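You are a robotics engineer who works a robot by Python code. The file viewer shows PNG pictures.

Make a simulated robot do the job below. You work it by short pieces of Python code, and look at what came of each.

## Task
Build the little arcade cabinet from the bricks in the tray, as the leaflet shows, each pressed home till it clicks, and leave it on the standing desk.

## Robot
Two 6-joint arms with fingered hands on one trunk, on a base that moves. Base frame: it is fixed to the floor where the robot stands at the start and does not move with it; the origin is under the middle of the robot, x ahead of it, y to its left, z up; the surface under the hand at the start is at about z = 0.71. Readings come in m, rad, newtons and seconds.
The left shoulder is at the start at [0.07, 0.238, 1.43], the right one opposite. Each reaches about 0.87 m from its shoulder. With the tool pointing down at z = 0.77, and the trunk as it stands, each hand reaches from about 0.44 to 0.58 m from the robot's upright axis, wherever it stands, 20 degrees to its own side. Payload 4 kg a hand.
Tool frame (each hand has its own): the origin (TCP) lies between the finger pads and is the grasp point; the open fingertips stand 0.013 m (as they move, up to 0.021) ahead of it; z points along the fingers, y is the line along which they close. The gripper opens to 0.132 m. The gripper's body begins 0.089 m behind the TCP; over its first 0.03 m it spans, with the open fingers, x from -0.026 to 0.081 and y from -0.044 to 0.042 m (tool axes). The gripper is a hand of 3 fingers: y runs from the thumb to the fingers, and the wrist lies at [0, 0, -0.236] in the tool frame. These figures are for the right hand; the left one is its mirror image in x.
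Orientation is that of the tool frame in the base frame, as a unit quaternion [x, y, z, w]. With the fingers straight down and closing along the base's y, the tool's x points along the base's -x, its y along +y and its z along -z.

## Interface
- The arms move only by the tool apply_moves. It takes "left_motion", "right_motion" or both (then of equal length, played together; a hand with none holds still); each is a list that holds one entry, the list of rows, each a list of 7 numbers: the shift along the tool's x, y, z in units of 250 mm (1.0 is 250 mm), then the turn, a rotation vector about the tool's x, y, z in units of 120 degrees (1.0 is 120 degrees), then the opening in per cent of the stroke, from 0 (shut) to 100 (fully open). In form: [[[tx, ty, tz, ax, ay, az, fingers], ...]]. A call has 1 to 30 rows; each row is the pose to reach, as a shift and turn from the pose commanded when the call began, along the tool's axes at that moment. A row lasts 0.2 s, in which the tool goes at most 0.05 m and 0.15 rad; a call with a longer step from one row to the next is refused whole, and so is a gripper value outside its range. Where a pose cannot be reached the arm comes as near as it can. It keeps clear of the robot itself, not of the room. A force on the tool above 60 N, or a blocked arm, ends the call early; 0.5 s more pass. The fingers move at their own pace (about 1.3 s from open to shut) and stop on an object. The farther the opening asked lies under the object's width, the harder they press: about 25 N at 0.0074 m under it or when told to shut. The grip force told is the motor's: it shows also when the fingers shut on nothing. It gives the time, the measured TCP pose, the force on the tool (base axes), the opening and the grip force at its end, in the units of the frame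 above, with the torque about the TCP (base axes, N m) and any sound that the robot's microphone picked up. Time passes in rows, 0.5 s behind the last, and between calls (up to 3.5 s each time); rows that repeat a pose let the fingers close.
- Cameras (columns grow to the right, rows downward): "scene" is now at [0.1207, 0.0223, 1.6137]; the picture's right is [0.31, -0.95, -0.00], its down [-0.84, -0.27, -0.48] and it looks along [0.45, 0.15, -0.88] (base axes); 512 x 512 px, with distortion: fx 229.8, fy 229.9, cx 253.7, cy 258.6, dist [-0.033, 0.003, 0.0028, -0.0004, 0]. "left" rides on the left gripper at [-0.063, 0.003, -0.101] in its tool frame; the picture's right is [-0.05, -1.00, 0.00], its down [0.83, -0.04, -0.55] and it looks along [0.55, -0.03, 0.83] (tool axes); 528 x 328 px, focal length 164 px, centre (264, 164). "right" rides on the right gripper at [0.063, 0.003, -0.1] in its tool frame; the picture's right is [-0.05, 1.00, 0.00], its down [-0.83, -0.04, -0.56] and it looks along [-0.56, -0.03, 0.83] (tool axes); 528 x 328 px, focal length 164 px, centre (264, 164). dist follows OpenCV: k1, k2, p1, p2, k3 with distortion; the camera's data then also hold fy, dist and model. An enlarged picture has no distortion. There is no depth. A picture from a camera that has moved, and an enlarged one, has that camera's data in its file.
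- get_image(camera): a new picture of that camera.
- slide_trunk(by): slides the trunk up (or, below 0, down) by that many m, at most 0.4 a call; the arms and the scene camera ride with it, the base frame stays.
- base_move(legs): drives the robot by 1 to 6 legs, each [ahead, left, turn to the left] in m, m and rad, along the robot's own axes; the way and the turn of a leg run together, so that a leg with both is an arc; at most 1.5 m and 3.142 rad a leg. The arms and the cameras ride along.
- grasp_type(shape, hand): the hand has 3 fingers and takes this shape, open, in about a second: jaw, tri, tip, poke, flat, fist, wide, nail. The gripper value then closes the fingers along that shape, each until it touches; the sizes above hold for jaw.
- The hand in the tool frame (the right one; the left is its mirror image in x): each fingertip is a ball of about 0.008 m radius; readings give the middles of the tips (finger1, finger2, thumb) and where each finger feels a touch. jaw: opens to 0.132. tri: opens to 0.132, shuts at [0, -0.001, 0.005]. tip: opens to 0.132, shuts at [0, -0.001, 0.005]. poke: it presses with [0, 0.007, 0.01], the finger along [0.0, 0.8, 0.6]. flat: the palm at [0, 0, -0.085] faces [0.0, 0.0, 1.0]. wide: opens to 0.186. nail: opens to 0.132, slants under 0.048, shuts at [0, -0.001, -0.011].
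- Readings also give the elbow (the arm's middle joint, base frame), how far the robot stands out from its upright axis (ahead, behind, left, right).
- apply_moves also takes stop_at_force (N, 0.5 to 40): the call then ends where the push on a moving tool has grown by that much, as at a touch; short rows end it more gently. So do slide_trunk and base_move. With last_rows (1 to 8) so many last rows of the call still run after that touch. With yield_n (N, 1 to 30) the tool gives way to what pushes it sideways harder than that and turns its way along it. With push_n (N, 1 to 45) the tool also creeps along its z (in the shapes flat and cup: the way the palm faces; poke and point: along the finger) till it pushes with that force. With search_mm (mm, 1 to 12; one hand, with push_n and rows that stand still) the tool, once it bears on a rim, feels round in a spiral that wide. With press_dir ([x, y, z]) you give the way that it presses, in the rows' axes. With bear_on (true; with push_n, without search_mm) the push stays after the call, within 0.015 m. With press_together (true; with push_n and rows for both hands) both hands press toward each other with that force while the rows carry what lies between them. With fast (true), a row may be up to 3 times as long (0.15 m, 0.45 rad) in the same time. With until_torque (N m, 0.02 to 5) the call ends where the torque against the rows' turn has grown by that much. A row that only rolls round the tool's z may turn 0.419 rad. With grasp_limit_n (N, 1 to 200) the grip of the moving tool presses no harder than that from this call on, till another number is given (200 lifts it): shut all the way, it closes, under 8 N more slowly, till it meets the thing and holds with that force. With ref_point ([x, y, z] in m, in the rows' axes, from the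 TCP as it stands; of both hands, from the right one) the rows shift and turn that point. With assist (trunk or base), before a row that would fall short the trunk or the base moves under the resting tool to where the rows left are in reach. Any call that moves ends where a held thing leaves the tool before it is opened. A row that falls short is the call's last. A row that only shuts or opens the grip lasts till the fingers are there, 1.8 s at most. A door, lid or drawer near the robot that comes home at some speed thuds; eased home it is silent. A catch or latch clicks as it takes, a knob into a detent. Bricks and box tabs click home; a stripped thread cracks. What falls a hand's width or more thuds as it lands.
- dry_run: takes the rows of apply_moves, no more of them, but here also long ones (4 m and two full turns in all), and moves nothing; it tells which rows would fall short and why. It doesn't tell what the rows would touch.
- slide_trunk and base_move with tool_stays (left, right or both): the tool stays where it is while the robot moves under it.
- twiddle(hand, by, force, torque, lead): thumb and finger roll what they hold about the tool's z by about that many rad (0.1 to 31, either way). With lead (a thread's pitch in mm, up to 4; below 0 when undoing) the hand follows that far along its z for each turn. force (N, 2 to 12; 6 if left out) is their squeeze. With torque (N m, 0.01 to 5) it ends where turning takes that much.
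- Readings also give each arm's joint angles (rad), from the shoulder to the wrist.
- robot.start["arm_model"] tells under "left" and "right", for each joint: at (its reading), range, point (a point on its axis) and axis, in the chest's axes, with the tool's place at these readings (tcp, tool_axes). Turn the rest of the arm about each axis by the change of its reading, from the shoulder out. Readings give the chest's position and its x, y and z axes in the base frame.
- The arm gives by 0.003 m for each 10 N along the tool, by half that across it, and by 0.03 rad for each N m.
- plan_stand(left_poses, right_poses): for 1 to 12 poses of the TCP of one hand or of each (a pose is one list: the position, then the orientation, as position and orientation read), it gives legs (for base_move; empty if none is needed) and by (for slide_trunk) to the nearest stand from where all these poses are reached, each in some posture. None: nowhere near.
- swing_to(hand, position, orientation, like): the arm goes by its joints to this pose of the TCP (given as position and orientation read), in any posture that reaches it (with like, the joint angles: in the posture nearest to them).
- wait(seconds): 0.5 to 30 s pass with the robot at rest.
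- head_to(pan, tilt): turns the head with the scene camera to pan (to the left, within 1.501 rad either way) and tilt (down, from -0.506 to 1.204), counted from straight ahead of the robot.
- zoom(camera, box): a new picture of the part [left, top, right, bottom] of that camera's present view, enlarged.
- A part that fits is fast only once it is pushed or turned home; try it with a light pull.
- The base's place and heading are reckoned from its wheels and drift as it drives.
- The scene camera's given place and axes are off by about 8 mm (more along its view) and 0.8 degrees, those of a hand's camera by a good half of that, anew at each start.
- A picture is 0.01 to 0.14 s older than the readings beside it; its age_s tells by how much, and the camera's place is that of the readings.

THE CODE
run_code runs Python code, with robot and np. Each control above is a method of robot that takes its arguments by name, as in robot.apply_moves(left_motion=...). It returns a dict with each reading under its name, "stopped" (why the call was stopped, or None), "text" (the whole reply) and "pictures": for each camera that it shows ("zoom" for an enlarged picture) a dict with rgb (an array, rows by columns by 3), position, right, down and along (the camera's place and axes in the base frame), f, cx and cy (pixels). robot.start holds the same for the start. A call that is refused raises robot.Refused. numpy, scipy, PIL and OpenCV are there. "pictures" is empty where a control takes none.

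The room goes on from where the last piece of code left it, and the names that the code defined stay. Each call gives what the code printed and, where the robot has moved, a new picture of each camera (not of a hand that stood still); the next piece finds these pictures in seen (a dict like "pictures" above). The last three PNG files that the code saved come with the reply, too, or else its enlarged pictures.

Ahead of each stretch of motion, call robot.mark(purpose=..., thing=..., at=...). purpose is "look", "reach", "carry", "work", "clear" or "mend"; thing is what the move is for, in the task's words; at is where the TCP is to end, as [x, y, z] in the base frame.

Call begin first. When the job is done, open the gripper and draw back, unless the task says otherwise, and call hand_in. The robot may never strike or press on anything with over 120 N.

Request:
begin()

```text
The code runs in /workdir/runs/start0.
time: 0.0
left_position: [0.4369, 0.2597, 0.9274]
left_orientation: [0.001, 1.0, 0.0, -0.001]
left_ft_force: [-0.5, 0.3, 0.8]
left_wrist_torque: [-0.01, -0.01, -0.01]
left_gripper_width: 0.1319
left_grasp_force: 0.1
left_shape: jaw
left_fingertips: [[-0.0122, 0.0737, 0.0055], [0.0123, 0.0746, 0.0047], [-0.0005, -0.0753, 0.0046]]
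left_joint angles: [0.07, 0.075, 0.0, 1.761, 0.079, -1.829, 1.585]
left_elbow: [0.1217, 0.2603, 1.1134]
right_position: [0.5821, -0.1708, 0.9665]
right_orientation: [0.0, 1.0, 0.0, -0.001]
right_ft_force: [0.0, -0.9, 0.2]
right_wrist_torque: [-0.01, -0.01, -0.01]
right_gripper_width: 0.1319
right_grasp_force: 0.0
right_shape: jaw
right_fingertips: [[0.0126, 0.0741, 0.005], [-0.0122, 0.0743, 0.0049], [0.0, -0.0741, 0.0038]]
right_joint angles: [0.565, -0.143, 0.0, 1.185, -0.124, -1.752, -1.515]
right_elbow: [0.2645, -0.1934, 1.177]
trunk travel left (down, up): [-0.875, 0.065]
robot x, y, heading: [0.0012, 0.0014, -0.004]
stands out: [0.622, 0.235, 0.343, 0.299]
chest position: [0.0041, 0.0007, 1.4294]
chest axes: [[1.0, 0.0, -0.0025], [0.0, 1.0, -0.0003], [0.0025, 0.0003, 1.0]]
head pan, tilt: [0.316, 1.072]
at 0 s; pictures: scene, right, left
```

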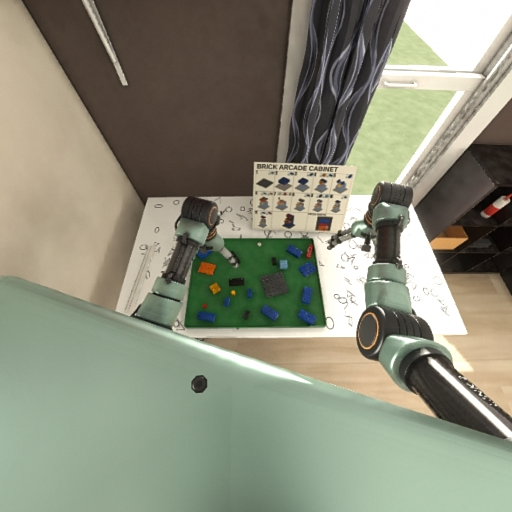

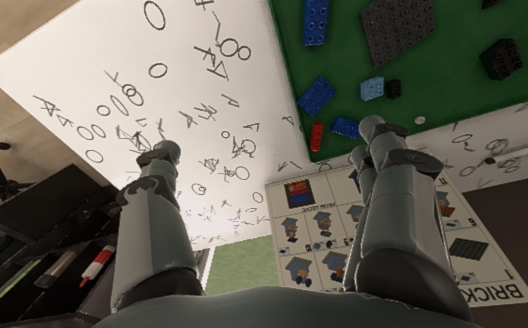

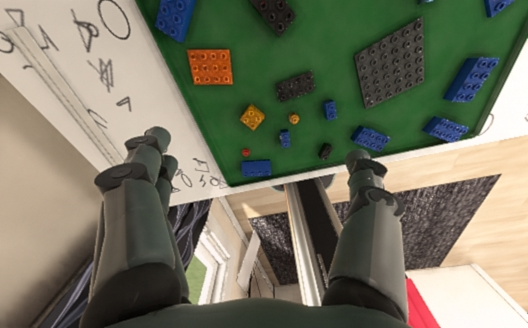

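```python
from PIL import Image
import cv2, json
def save(p,name,scale=1):
    im=Image.fromarray(p['rgb'])
    if scale!=1: im=im.resize((int(im.width*scale),int(im.height*scale)),Image.LANCZOS)
    im.save(name)
z=robot.zoom(camera='scene',box=[248,145,362,245])
print(z['text'])
p=z['pictures']['zoom']; print({k:v for k,v in p.items() if k!='rgb'}, p['rgb'].shape)
save(p,'leaf.png',2)
z2=robot.zoom(camera='scene',box=[180,210,330,340]); save(z2['pictures']['zoom'],'tray.png',2)
print(robot.start.keys()); print(robot.start['arm_model'])
```

```text
4.41 times; it has an f, cx and cy of its own
{'position': array([0.1207, 0.0223, 1.6137]), 'right': array([ 3.113e-01, -9.503e-01, -5.000e-04]), 'down': array([-0.8353, -0.2733, -0.477 ]), 'along': array([ 0.4532,  0.1489, -0.8789]), 'f': 1012.6, 'cx': 25.3, 'cy': 541.5, 'age_s': 0.041} (512, 512, 3)
dict_keys(['stopped', 'text', 'time', 'left_position', 'left_orientation', 'left_ft_force', 'left_wrist_torque', 'left_gripper_width', 'left_grasp_force', 'left_shape', 'left_fingertips', 'left_joint angles', 'left_elbow', 'right_position', 'right_orientation', 'right_ft_force', 'right_wrist_torque', 'right_gripper_width', 'right_grasp_force', 'right_shape', 'right_fingertips', 'right_joint angles', 'right_elbow', 'trunk travel left (down, up)', 'robot x, y, heading', 'stands out', 'chest position', 'chest axes', 'head pan, tilt', 'pictures', 'arm_model'])
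{'left': {'at': [0.06981, 0.07557, 0.0, 1.76156, 0.07802, -1.82928, 1.58563], 'range': [[-1.15192, 2.96706], [-0.40143, 2.56563], [0.0, 0.0], [0.03491, 2.51327], [-2.86234, 2.86234], [-2.00713, 2.00713], [-3.00197, 3.00197]], 'point': [[0.0664, 0.1674, 0.0007], [0.0664, 0.2372, 0.0007], [0.0733, 0.2445, -0.095], [0.1193, 0.2615, -0.3159], [0.2246, 0.2623, -0.3186], [0.4317, 0.2592, -0.2629], [0.4319, 0.2592, -0.3179]], 'axis': [[0.0, -1.0, -0.0003], [0.9974, 0.0, 0.0722], [0.0, 0.0, 0.0], [0.0055, -0.9971, -0.0756], [-0.9657, 0.0144, -0.2594], [-0.0148, -0.9999, -0.0003], [-0.004, -0.0003, 1.0]], 'slides': [False, False, False, False, False, False, False], 'tcp': [0.4326, 0.2593, -0.4993], 'tool_axes': [[-1.0, 0.0, -0.004], [0.0, 1.0, 0.0003], [0.004, 0.0003, -1.0]]}, 'right': {'at': [0.56514, -0.14399, 0.0, 1.1856, -0.12339, -1.75266, -1.51582], 'range': [[-1.15192, 2.96706], [-0.40143, 2.56563], [0.0, 0.0], [0.03491, 2.51327], [-2.86234, 2.86234], [-2.00713, 2.00713], [-3.00197, 3.00197]], 'point': [[0.0664, -0.1683, 0.0006], [0.0664, -0.2381, 0.0005], [0.1175, -0.2243, -0.0797], [0.2622, -0.1921, -0.2508], [0.3665, -0.1827, -0.2614], [0.577, -0.1711, -0.2217], [0.5772, -0.1711, -0.2767]], 'axis': [[0.0, -1.0, -0.0003], [-0.8431, 0.0002, -0.5377], [0.0, 0.0, 0.0], [0.0771, -0.9896, -0.1212], [0.9813, 0.0538, 0.1848], [0.0548, -0.9985, -0.0003], [0.0041, 0.0005, -1.0]], 'slides': [False, False, False, False, False, False, False], 'tcp': [0.578, -0.171, -0.458], 'tool_axes': [[-1.0, 0.0002, -0.0041], [0.0002, 1.0, 0.0005], [0.0041, 0.0005, -1.0]]}}
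at 0 s; pictures: leaf.png, tray.png
```

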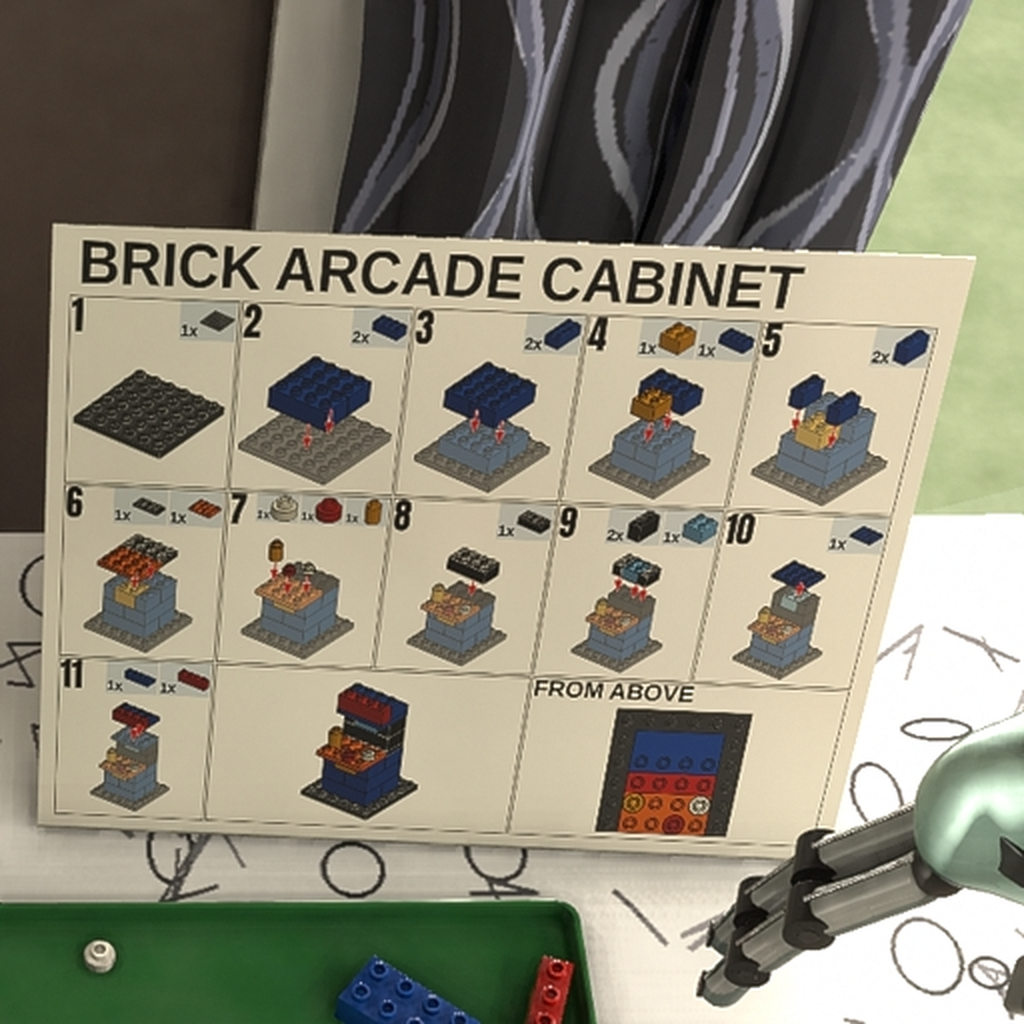

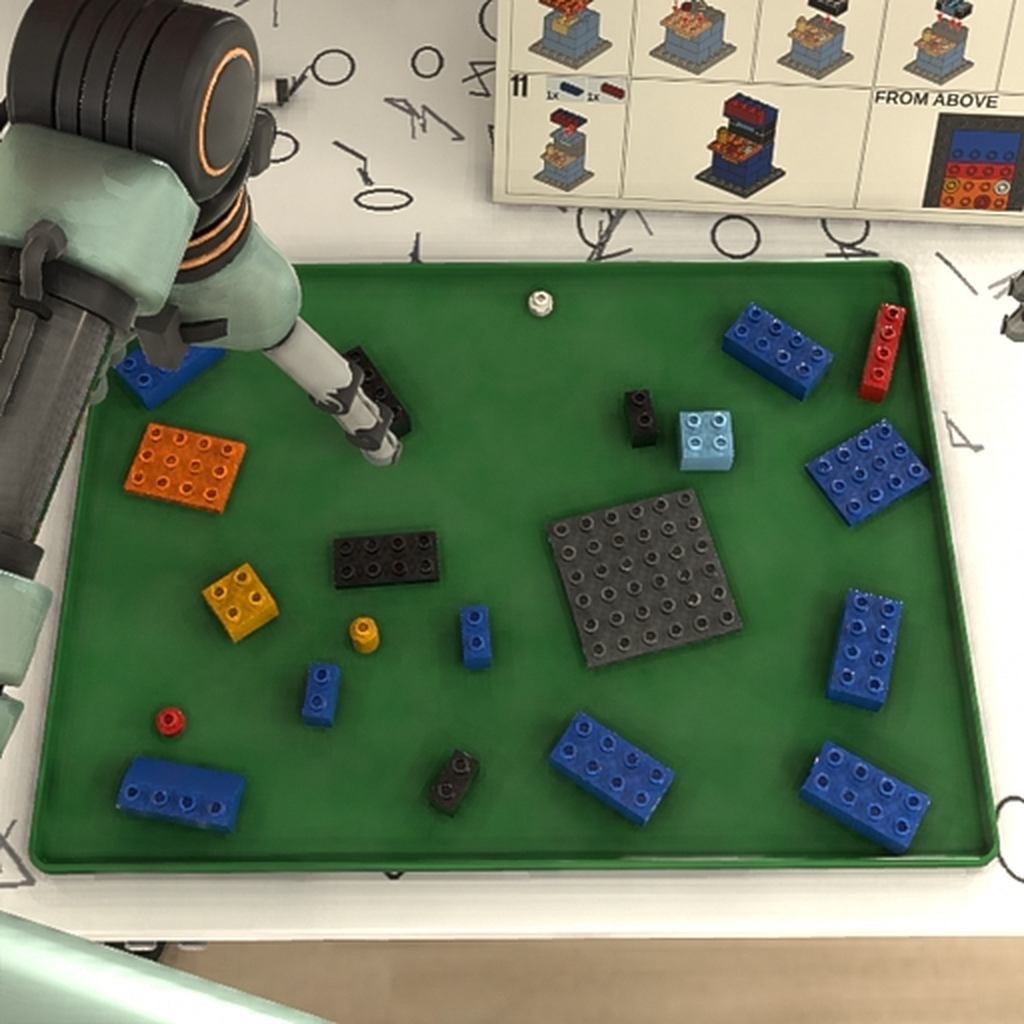

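```python
z=robot.zoom(camera='scene',box=[252,165,337,250]); p=z['pictures']['zoom']; print(z['text'])
im=Image.fromarray(p['rgb']); 
zb=robot.zoom(camera='scene',box=[275,155,360,240]); pb=zb['pictures']['zoom']
im.crop((0,0,330,330)).resize((1320,1320),Image.LANCZOS).save('a.png')
Image.fromarray(pb['rgb']).crop((150,80,480,410)).resize((1320,1320),Image.LANCZOS).save('b.png')
z=robot.zoom(camera='right',box=[260,170,400,300]); p=z['pictures']['zoom']; print(z['text'],p['rgb'].shape)
Image.fromarray(p['rgb']).rotate(180).resize((p['rgb'].shape[1]*2,p['rgb'].shape[0]*2),Image.LANCZOS).save('c.png')
```

```text
5.93 times; it has an f, cx and cy of its own
2.52 times; it has an f, cx and cy of its own (328, 528, 3)
at 0 s; pictures: a.png, b.png, c.png
```

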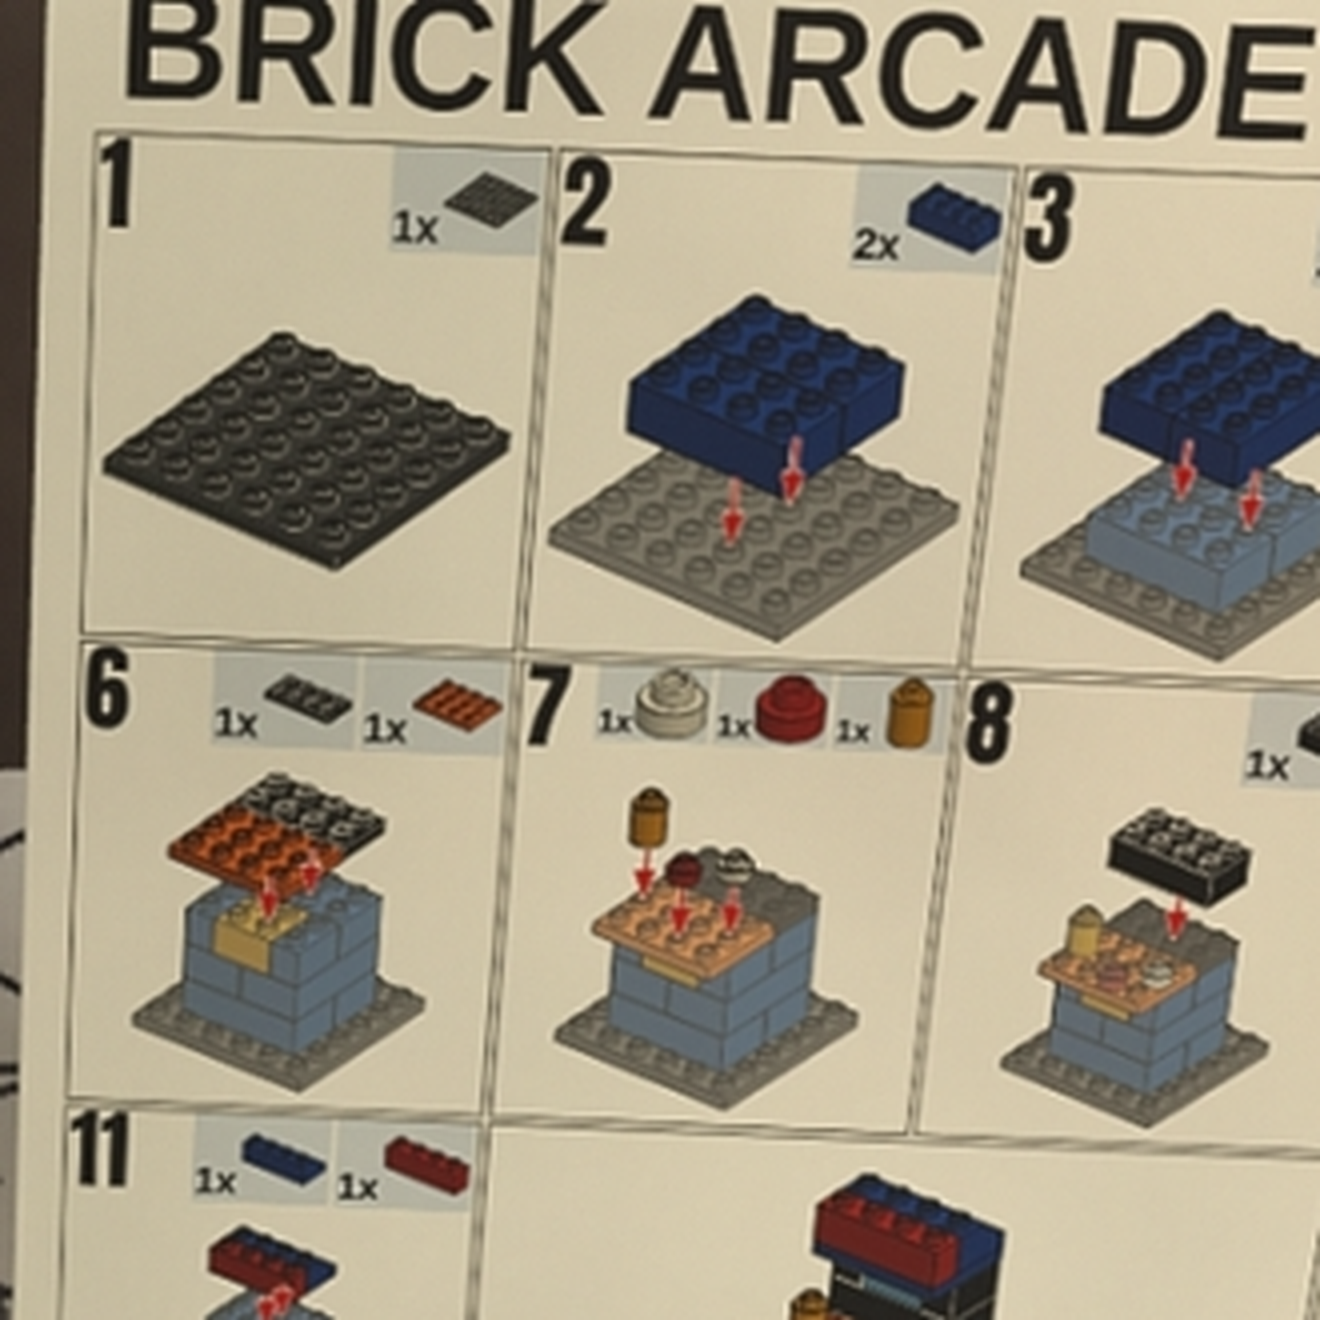

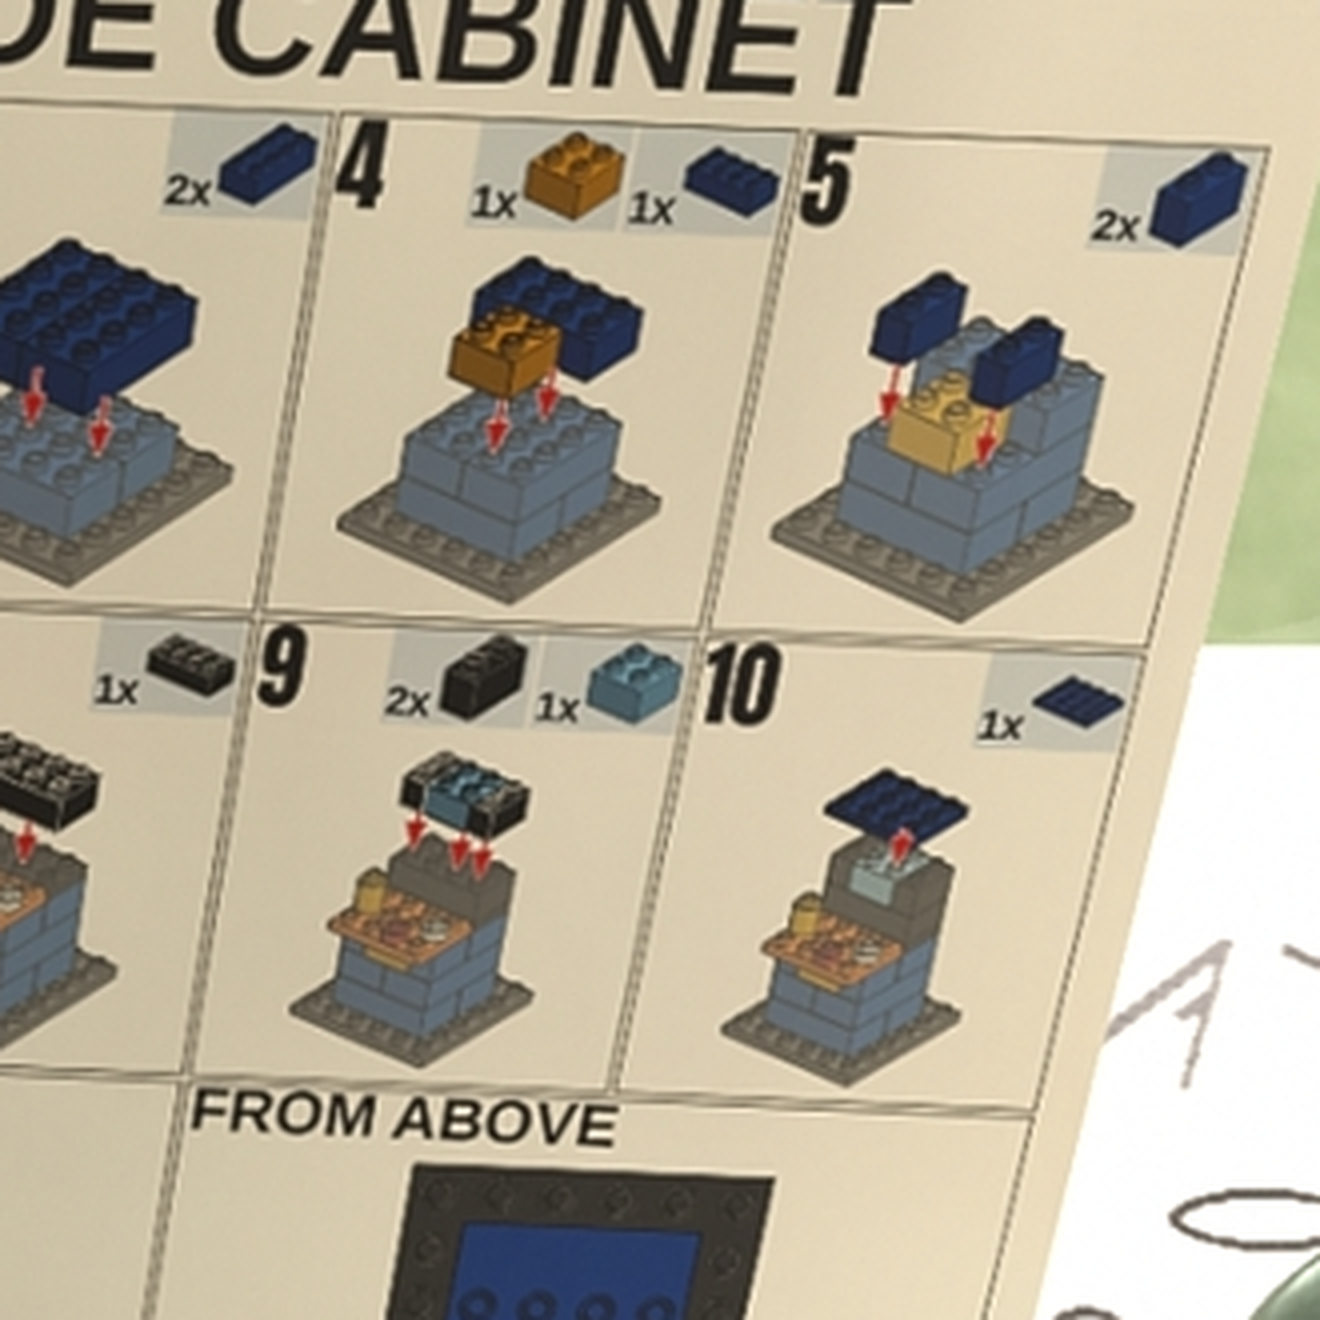

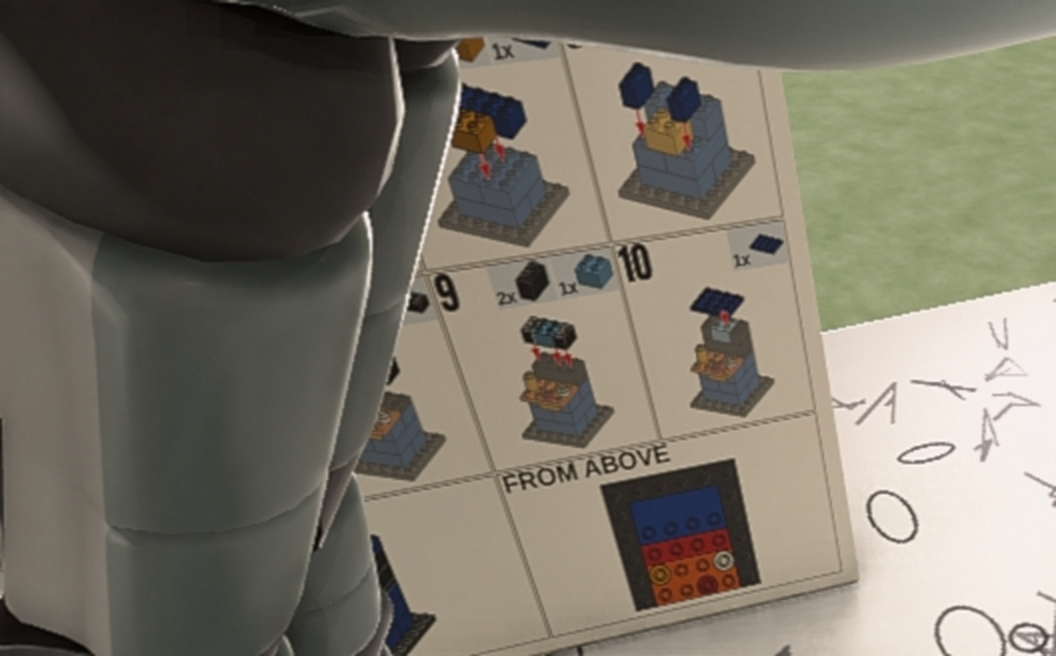

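```python
z=robot.zoom(camera='scene',box=[245,175,330,260]); p=z['pictures']['zoom']
Image.fromarray(p['rgb']).crop((30,170,330,370)).resize((1500,1000),Image.LANCZOS).save('a.png')
z=robot.zoom(camera='right',box=[270,160,358,215]); p=z['pictures']['zoom']; print(z['text'],p['rgb'].shape)
Image.fromarray(p['rgb']).rotate(180).resize((p['rgb'].shape[1]*2,p['rgb'].shape[0]*2),Image.LANCZOS).save('b.png')
z=robot.zoom(camera='right',box=[270,203,358,258]); p=z['pictures']['zoom']; print(z['text'],p['rgb'].shape)
Image.fromarray(p['rgb']).rotate(180).resize((p['rgb'].shape[1]*2,p['rgb'].shape[0]*2),Image.LANCZOS).save('c.png')
```

```text
5.96 times; it has an f, cx and cy of its own (328, 528, 3)
5.96 times; it has an f, cx and cy of its own (328, 528, 3)
at 0 s; pictures: a.png, b.png, c.png
```

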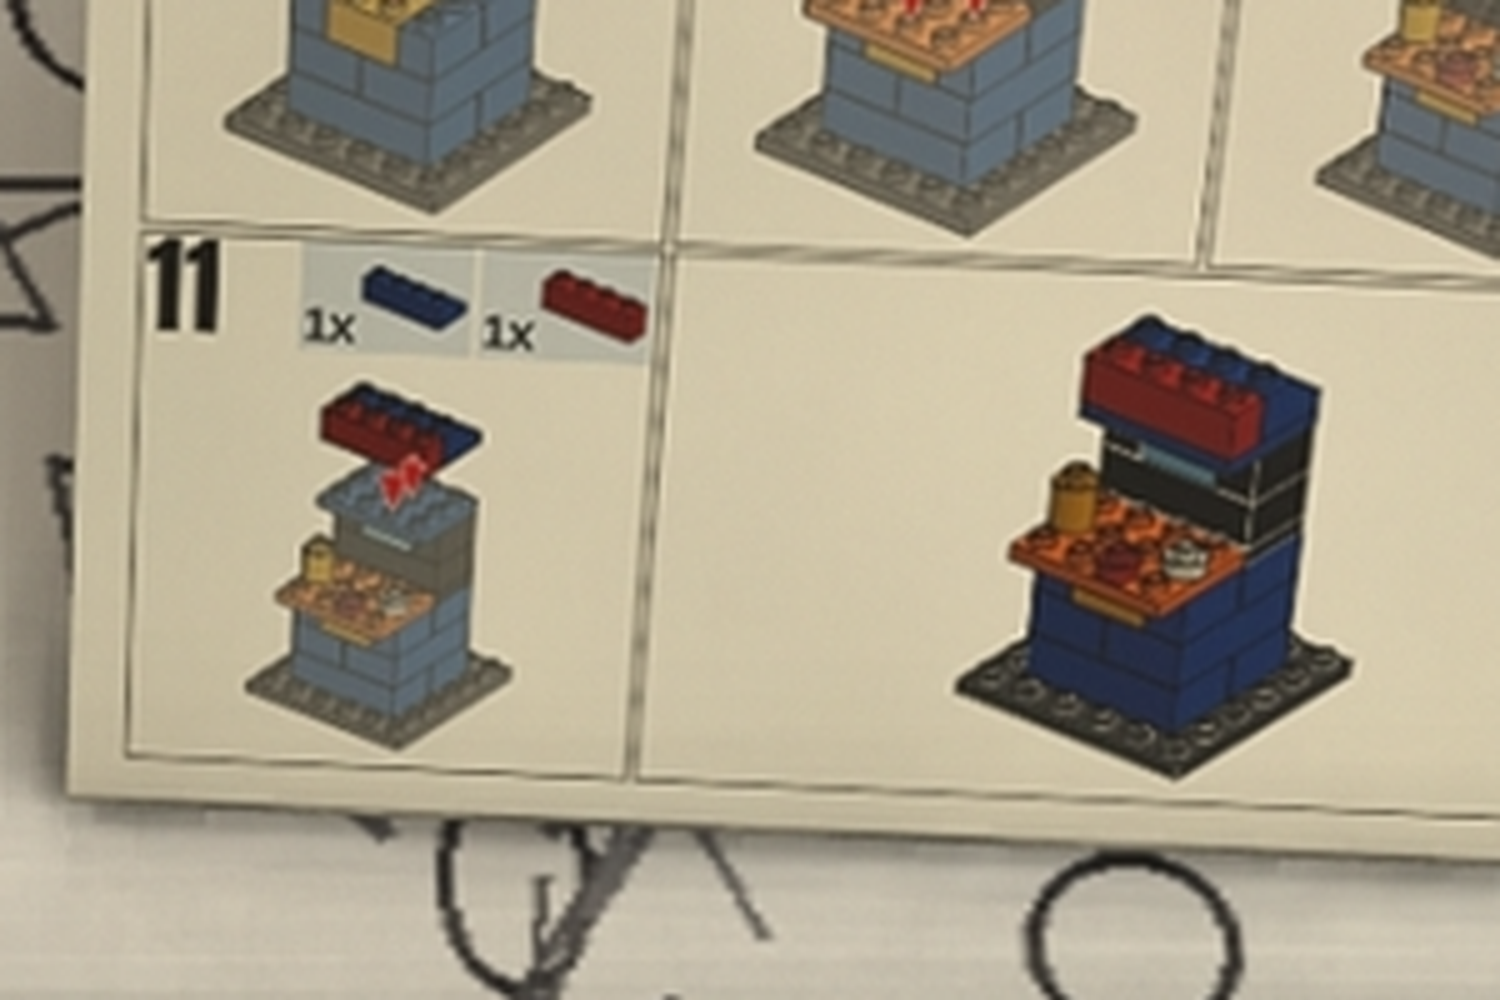

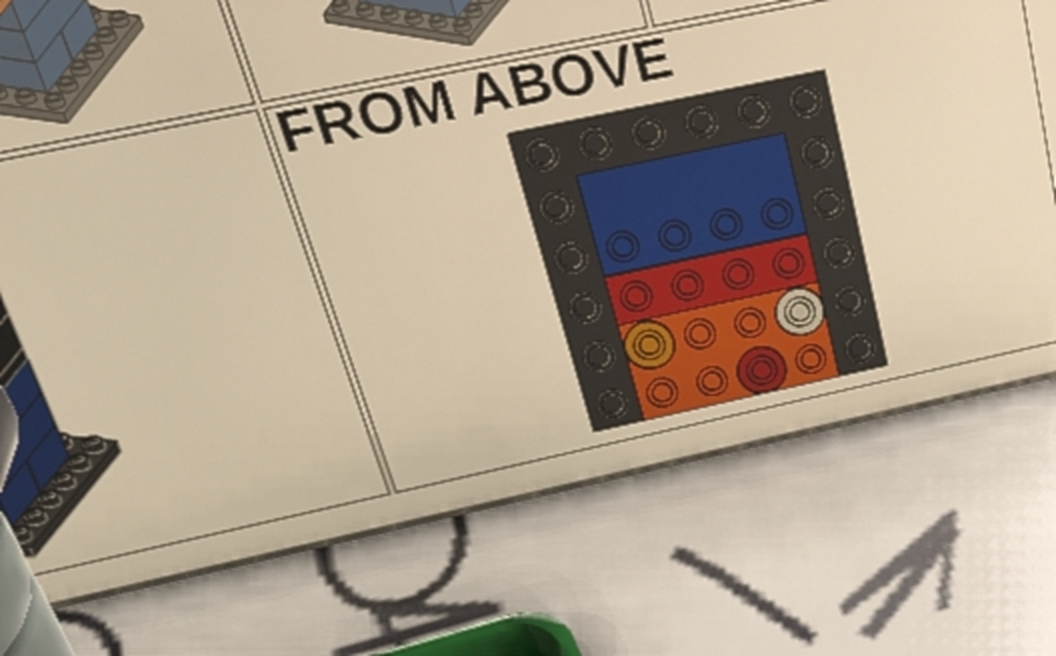

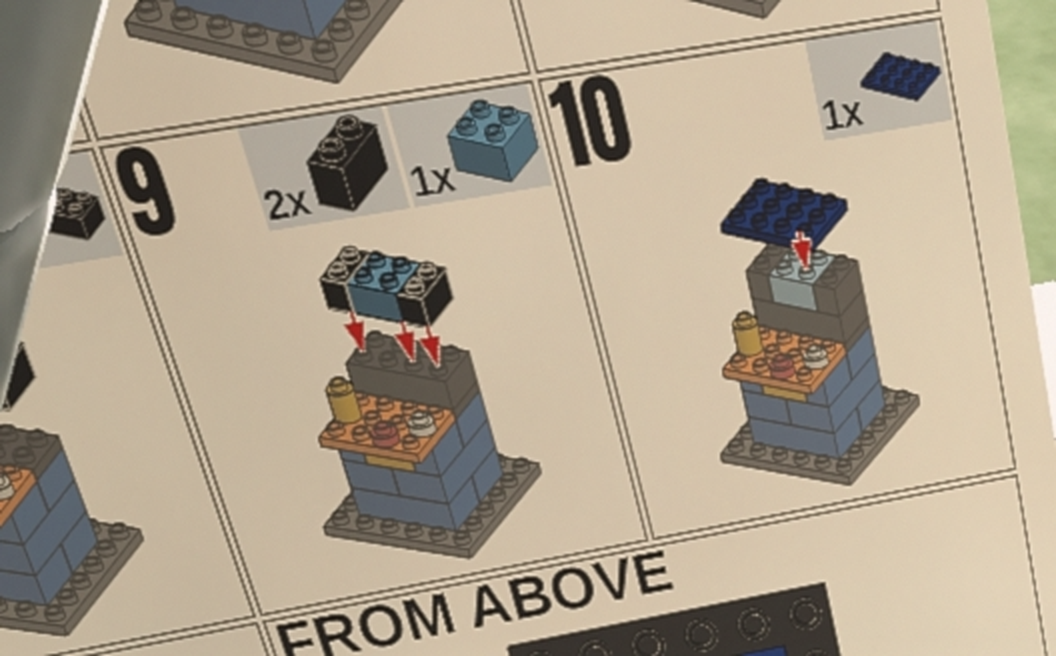

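```python
import time, os, pickle
print(os.cpu_count())
from scipy.spatial.transform import Rotation as Rot
from scipy.optimize import least_squares, minimize
from scipy import ndimage as ndi
np.set_printoptions(precision=4,suppress=True,linewidth=160)
def Z(cam,box):
    r=robot.zoom(camera=cam,box=[float(b) for b in box]); p=r['pictures']['zoom']; p['cam']=cam; p['box']=box
    return p
pl=Z('left',[340,10,500,115]); save(pl,'a.png',2)
pr=Z('right',[290,0,450,100]); save(pr,'b.png',2)
ps=Z('scene',[240,245,325,330]); save(ps,'c.png',2)
for p in (pl,pr,ps): print({k:v for k,v in p.items() if k!='rgb'})
for k,p in robot.start['pictures'].items(): print(k,{k:v for k,v in p.items() if k!='rgb'})
```

```text
2
{'position': array([0.4995, 0.2637, 1.0281]), 'right': array([ 0.052 , -0.9987, -0.0001]), 'down': array([-0.8294, -0.0433,  0.557 ]), 'along': array([-0.5562, -0.0289, -0.8305]), 'f': 512.9, 'cx': -223.3, 'cy': 481.1, 'age_s': 0.044, 'cam': 'left', 'box': [340, 10, 500, 115]}
{'position': array([ 0.5208, -0.1679,  1.0687]), 'right': array([0.0519, 0.9986, 0.001 ]), 'down': array([ 0.8309, -0.0438,  0.5547]), 'along': array([ 0.554 , -0.0279, -0.8321]), 'f': 538.5, 'cx': -83.7, 'cy': 537.9, 'age_s': 0.031, 'cam': 'right', 'box': [290, 0, 450, 100]}
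{'position': array([0.1207, 0.0223, 1.6137]), 'right': array([ 0.3113, -0.9503, -0.0005]), 'down': array([-0.8353, -0.2733, -0.477 ]), 'along': array([ 0.4532,  0.1489, -0.8789]), 'f': 1377.8, 'cx': 82.1, 'cy': 82.4, 'age_s': 0.041, 'cam': 'scene', 'box': [240, 245, 325, 330]}
scene {'position': array([0.1207, 0.0223, 1.6137]), 'right': array([ 0.3113, -0.9503, -0.0005]), 'down': array([-0.8353, -0.2733, -0.477 ]), 'along': array([ 0.4532,  0.1489, -0.8789]), 'f': 229.8, 'cx': 253.7, 'cy': 258.6, 'fy': 229.9, 'dist': array([-0.033 ,  0.003 ,  0.0028, -0.0004,  0.    ]), 'model': 'radial', 'age_s': 0.041}
right {'position': array([ 0.5208, -0.1679,  1.0687]), 'right': array([0.0519, 0.9986, 0.001 ]), 'down': array([ 0.8309, -0.0438,  0.5547]), 'along': array([ 0.554 , -0.0279, -0.8321]), 'f': 164.2, 'cx': 264.0, 'cy': 164.0, 'age_s': 0.031}
left {'position': array([0.4995, 0.2637, 1.0281]), 'right': array([ 0.052 , -0.9987, -0.0001]), 'down': array([-0.8294, -0.0433,  0.557 ]), 'along': array([-0.5562, -0.0289, -0.8305]), 'f': 164.2, 'cx': 264.0, 'cy': 164.0, 'age_s': 0.044}
at 0 s; pictures: a.png, b.png, c.png
```

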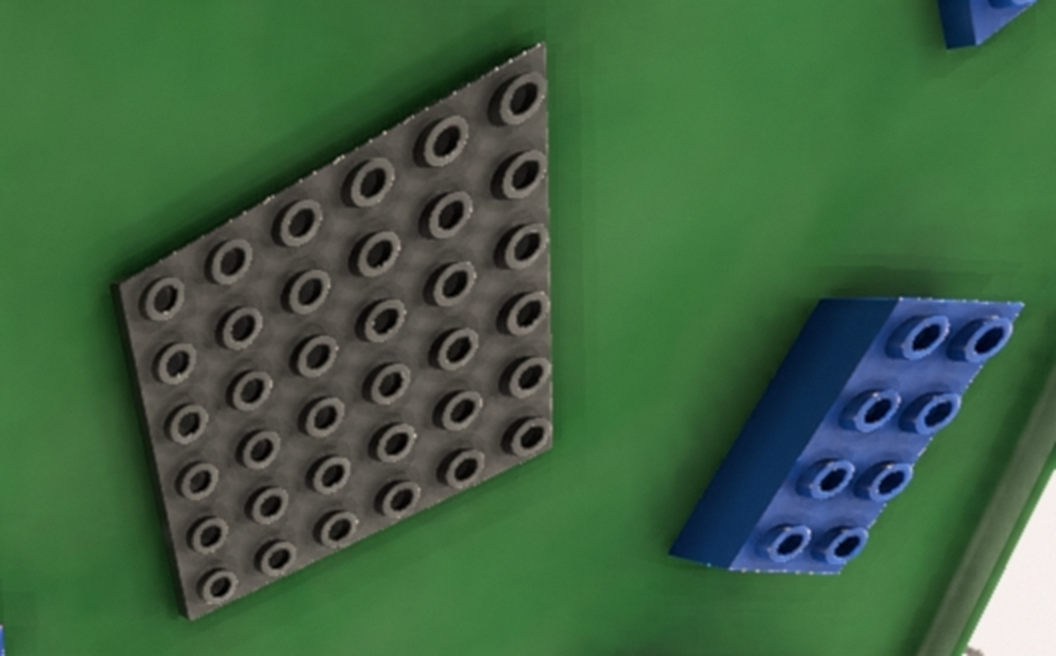

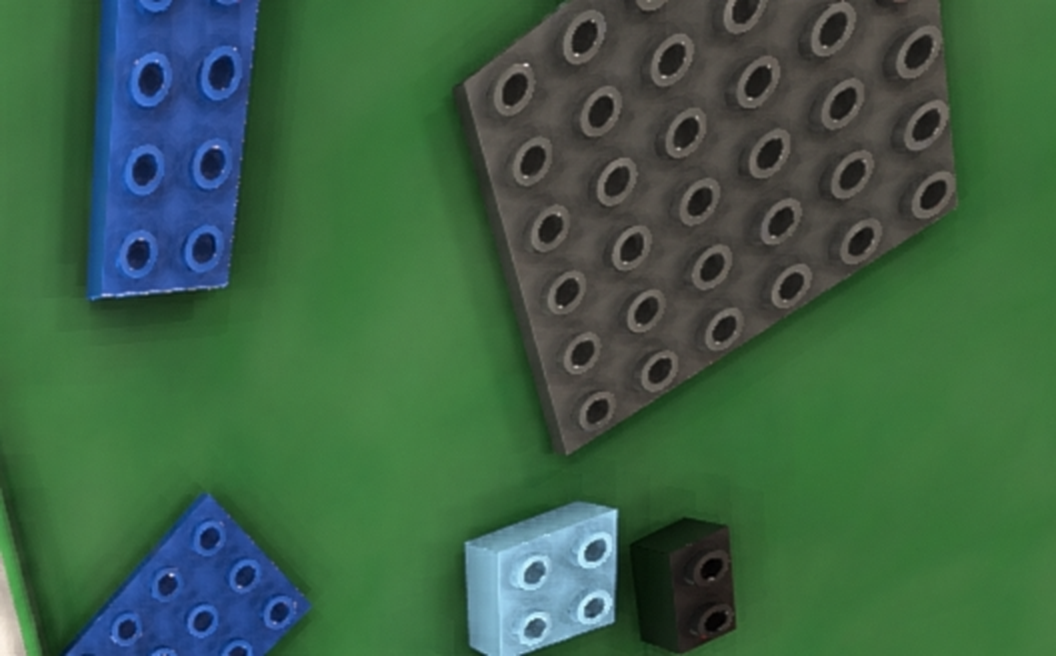

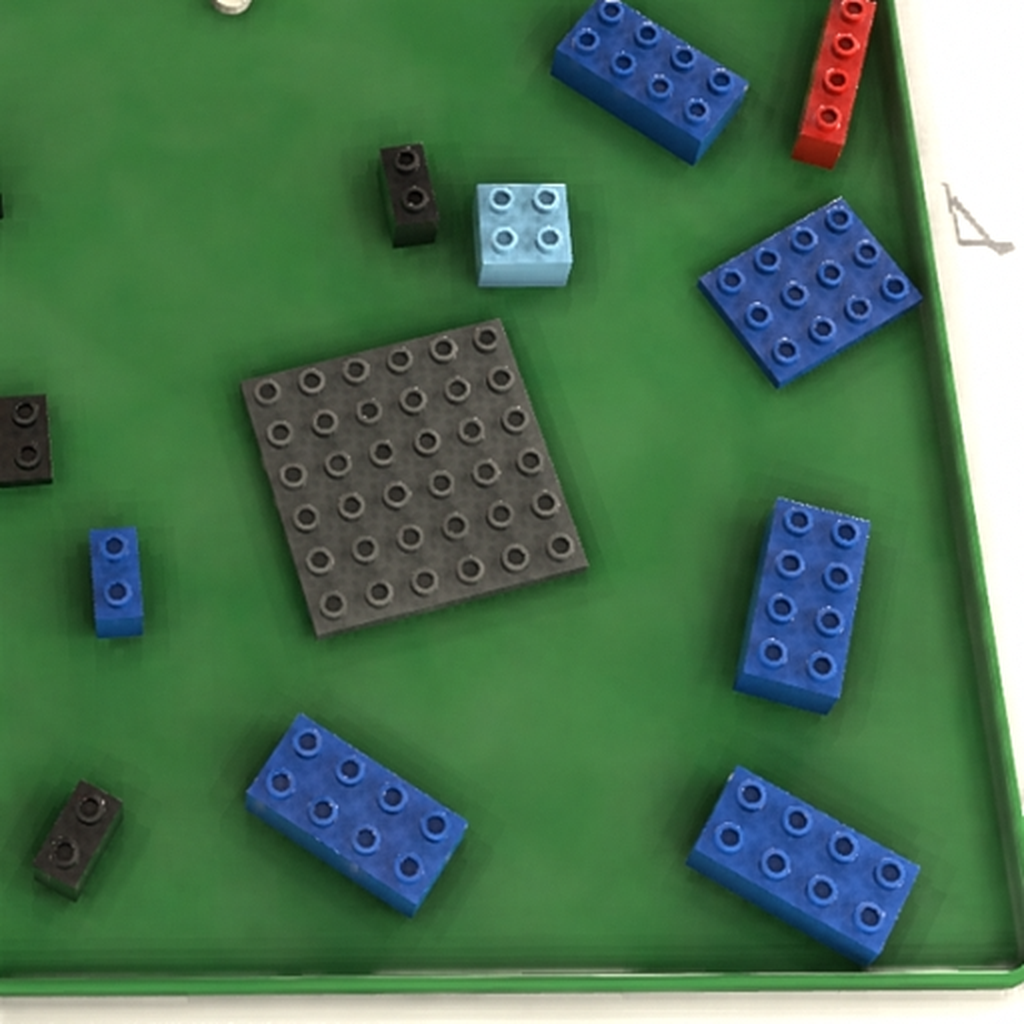

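```python
def camR(p): 
    M=np.array([p['right'],p['down'],p['along']]).T
    u,s,vt=np.linalg.svd(M); return u@vt
def ray(p,uv):
    d=camR(p)@np.array([(uv[0]-p['cx'])/p['f'],(uv[1]-p['cy'])/p['f'],1.]); return np.array(p['position']),d/np.linalg.norm(d)
def tri(obs):
    A=np.zeros((3,3));b=np.zeros(3)
    for p,uv in obs:
        o,d=ray(p,uv); M=np.eye(3)-np.outer(d,d); A+=M;b+=M@o
    X=np.linalg.solve(A,b)
    return X,[np.linalg.norm(np.cross(X-ray(p,uv)[0],ray(p,uv)[1])) for p,uv in obs]
L={'fl':(162,298),'fr':(520,97),'nr':(529,436),'nl':(217,585)}
S={'fl':(267,390),'fr':(487,337),'nr':(560,546),'nl':(333,604)}
Rr={'fr':(596,412),'fl':(932,195),'nr':(514,88)}
h=lambda a:np.array(a)/2
for k in L:
    print(k,'L+S',tri([(pl,h(L[k])),(ps,h(S[k]))]))
    if k in Rr: print(k,'L+R',tri([(pl,h(L[k])),(pr,h(Rr[k]))]))
def onz(p,uv,z):
    o,d=ray(p,uv); return o+d*(z-o[2])/d[2]
for z in (0.72,0.74,0.76):
  for p,D in ((pl,L),(ps,S),(pr,Rr)):
    P={k:onz(p,h(v),z) for k,v in D.items()}
    print(z,p['cam'],np.linalg.norm(P['fl']-P['fr'])/5,np.linalg.norm(P['nr']-P['fr'])/5,(P['fl']+P['nr'])/2)
```

```text
fl L+S (array([0.5036, 0.1114, 0.7243]), [np.float64(0.0014526461695122401), np.float64(0.0014526461695123082)])
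fl L+R (array([0.5018, 0.1105, 0.7206]), [np.float64(0.0006874456271657117), np.float64(0.0006874456271655848)])
fr L+S (array([0.5468, 0.0433, 0.7233]), [np.float64(0.0024579847707763337), np.float64(0.0024579847707763046)])
fr L+R (array([0.5446, 0.0424, 0.7198]), [np.float64(0.00045267606667763433), np.float64(0.00045267606667740985)])
nr L+S (array([ 0.4792, -0.0005,  0.7219]), [np.float64(0.0024733961046464205), np.float64(0.002473396104646374)])
nr L+R (array([ 0.4761, -0.0004,  0.7201]), [np.float64(0.0009266261789571598), np.float64(0.0009266261789571723)])
nl L+S (array([0.4362, 0.0673, 0.7215]), [np.float64(0.0016124349056734304), np.float64(0.0016124349056734998)])
0.72 left 0.01598936403408634 0.01607402232631041 [0.4898 0.055  0.72  ]
0.72 scene 0.01630444632417656 0.01631952716173913 [0.4945 0.0546 0.72  ]
0.72 right 0.016223651545058577 0.01620786143942184 [0.4882 0.0553 0.72  ]
0.74 left 0.014951430633626344 0.015030593418403215 [0.4904 0.0685 0.74  ]
0.74 scene 0.015939571168661813 0.015954314514055587 [0.4862 0.0539 0.74  ]
0.74 right 0.015293129517811166 0.015278245067788816 [0.49   0.0425 0.74  ]
0.76 left 0.01391349723316633 0.01398716451049602 [0.4911 0.0821 0.76  ]
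0.76 scene 0.015574696013147055 0.015589101866372046 [0.4778 0.0532 0.76  ]
0.76 right 0.014362607490563766 0.014348628696155791 [0.4919 0.0297 0.76  ]
at 0 s; pictures: none, as the robot has not moved
```

```python
s0=robot.start
for k in ('left_position','left_orientation','right_orientation','left_joint angles','left_fingertips','chest axes','robot x, y, heading'): print(k,repr(s0[k]))
DELTA={'left':np.zeros(6),'right':np.zeros(6),'scene':np.zeros(6)}   # camera corrections (t, rotvec) in camera axes
def campose(p,d=None):
    if d is None: d=DELTA[p['cam']]
    R=camR(p); return np.array(p['position'])+R@d[:3], R@Rot.from_rotvec(d[3:]).as_matrix()
def proj(p,X,d=None):
    o,R=campose(p,d); Y=(np.asarray(X)-o)@R
    return np.stack([p['f']*Y[...,0]/Y[...,2]+p['cx'],p['f']*Y[...,1]/Y[...,2]+p['cy']],-1)
def ray(p,uv):
    o,R=campose(p); d=R@np.array([(uv[0]-p['cx'])/p['f'],(uv[1]-p['cy'])/p['f'],1.]); return o,d/np.linalg.norm(d)
def ortho(pics,cx,cy,z,w,h,res,yaw=0):
    # top view: picture up = +x (turned by yaw), right = -y
    u=(np.arange(int(w/res))+.5)*res-w/2; v=(np.arange(int(h/res))+.5)*res-h/2
    U,V=np.meshgrid(u,v); c,s=np.cos(yaw),np.sin(yaw)
    X=np.stack([cx+c*(-V)-s*(-U),cy+s*(-V)+c*(-U),np.full_like(U,z)],-1)
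    out=np.zeros(U.shape+(3,),np.uint8); best=np.zeros(U.shape)
    for p in pics:
        uv=proj(p,X)-.5; H,W=p['rgb'].shape[:2]
        m=np.minimum(np.minimum(uv[...,0],W-1-uv[...,0]),np.minimum(uv[...,1],H-1-uv[...,1]))
        im=cv2.remap(p['rgb'],uv[...,0].astype(np.float32),uv[...,1].astype(np.float32),cv2.INTER_CUBIC)
        k=m>best; out[k]=im[k]; best[k]=m[k]
    return out
SP0=[Z('scene',[x,y,x+86,y+86]) for x in (178,215,250) for y in (222,250)]
im=ortho(SP0,0.47,0.16,0.733,0.6,0.44,0.0005,yaw=0.316); Image.fromarray(im).save('a.png')
LP0=[Z('left',[x,y,x+88,y+55]) for x in range(130,460,76) for y in range(0,170,45)]
RP0=[Z('right',[x,y,x+88,y+55]) for x in range(280,441,80) for y in range(0,130,40)]
im=ortho(LP0,0.47,0.16,0.733,0.6,0.44,0.0005,yaw=0.316); Image.fromarray(im).save('b.png')
im=ortho(LP0,0.4898,0.055,0.72,0.12,0.12,0.00012,yaw=np.radians(32.5)); Image.fromarray(im).save('c.png')
```

```text
left_position [0.4369, 0.2597, 0.9274]
left_orientation [0.001, 1.0, 0.0, -0.001]
right_orientation [0.0, 1.0, 0.0, -0.001]
left_joint angles [0.07, 0.075, 0.0, 1.761, 0.079, -1.829, 1.585]
left_fingertips [[-0.0122, 0.0737, 0.0055], [0.0123, 0.0746, 0.0047], [-0.0005, -0.0753, 0.0046]]
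chest axes [[1.0, 0.0, -0.0025], [0.0, 1.0, -0.0003], [0.0025, 0.0003, 1.0]]
robot x, y, heading [0.0012, 0.0014, -0.004]
at 0 s; pictures: a.png, b.png, c.png
```

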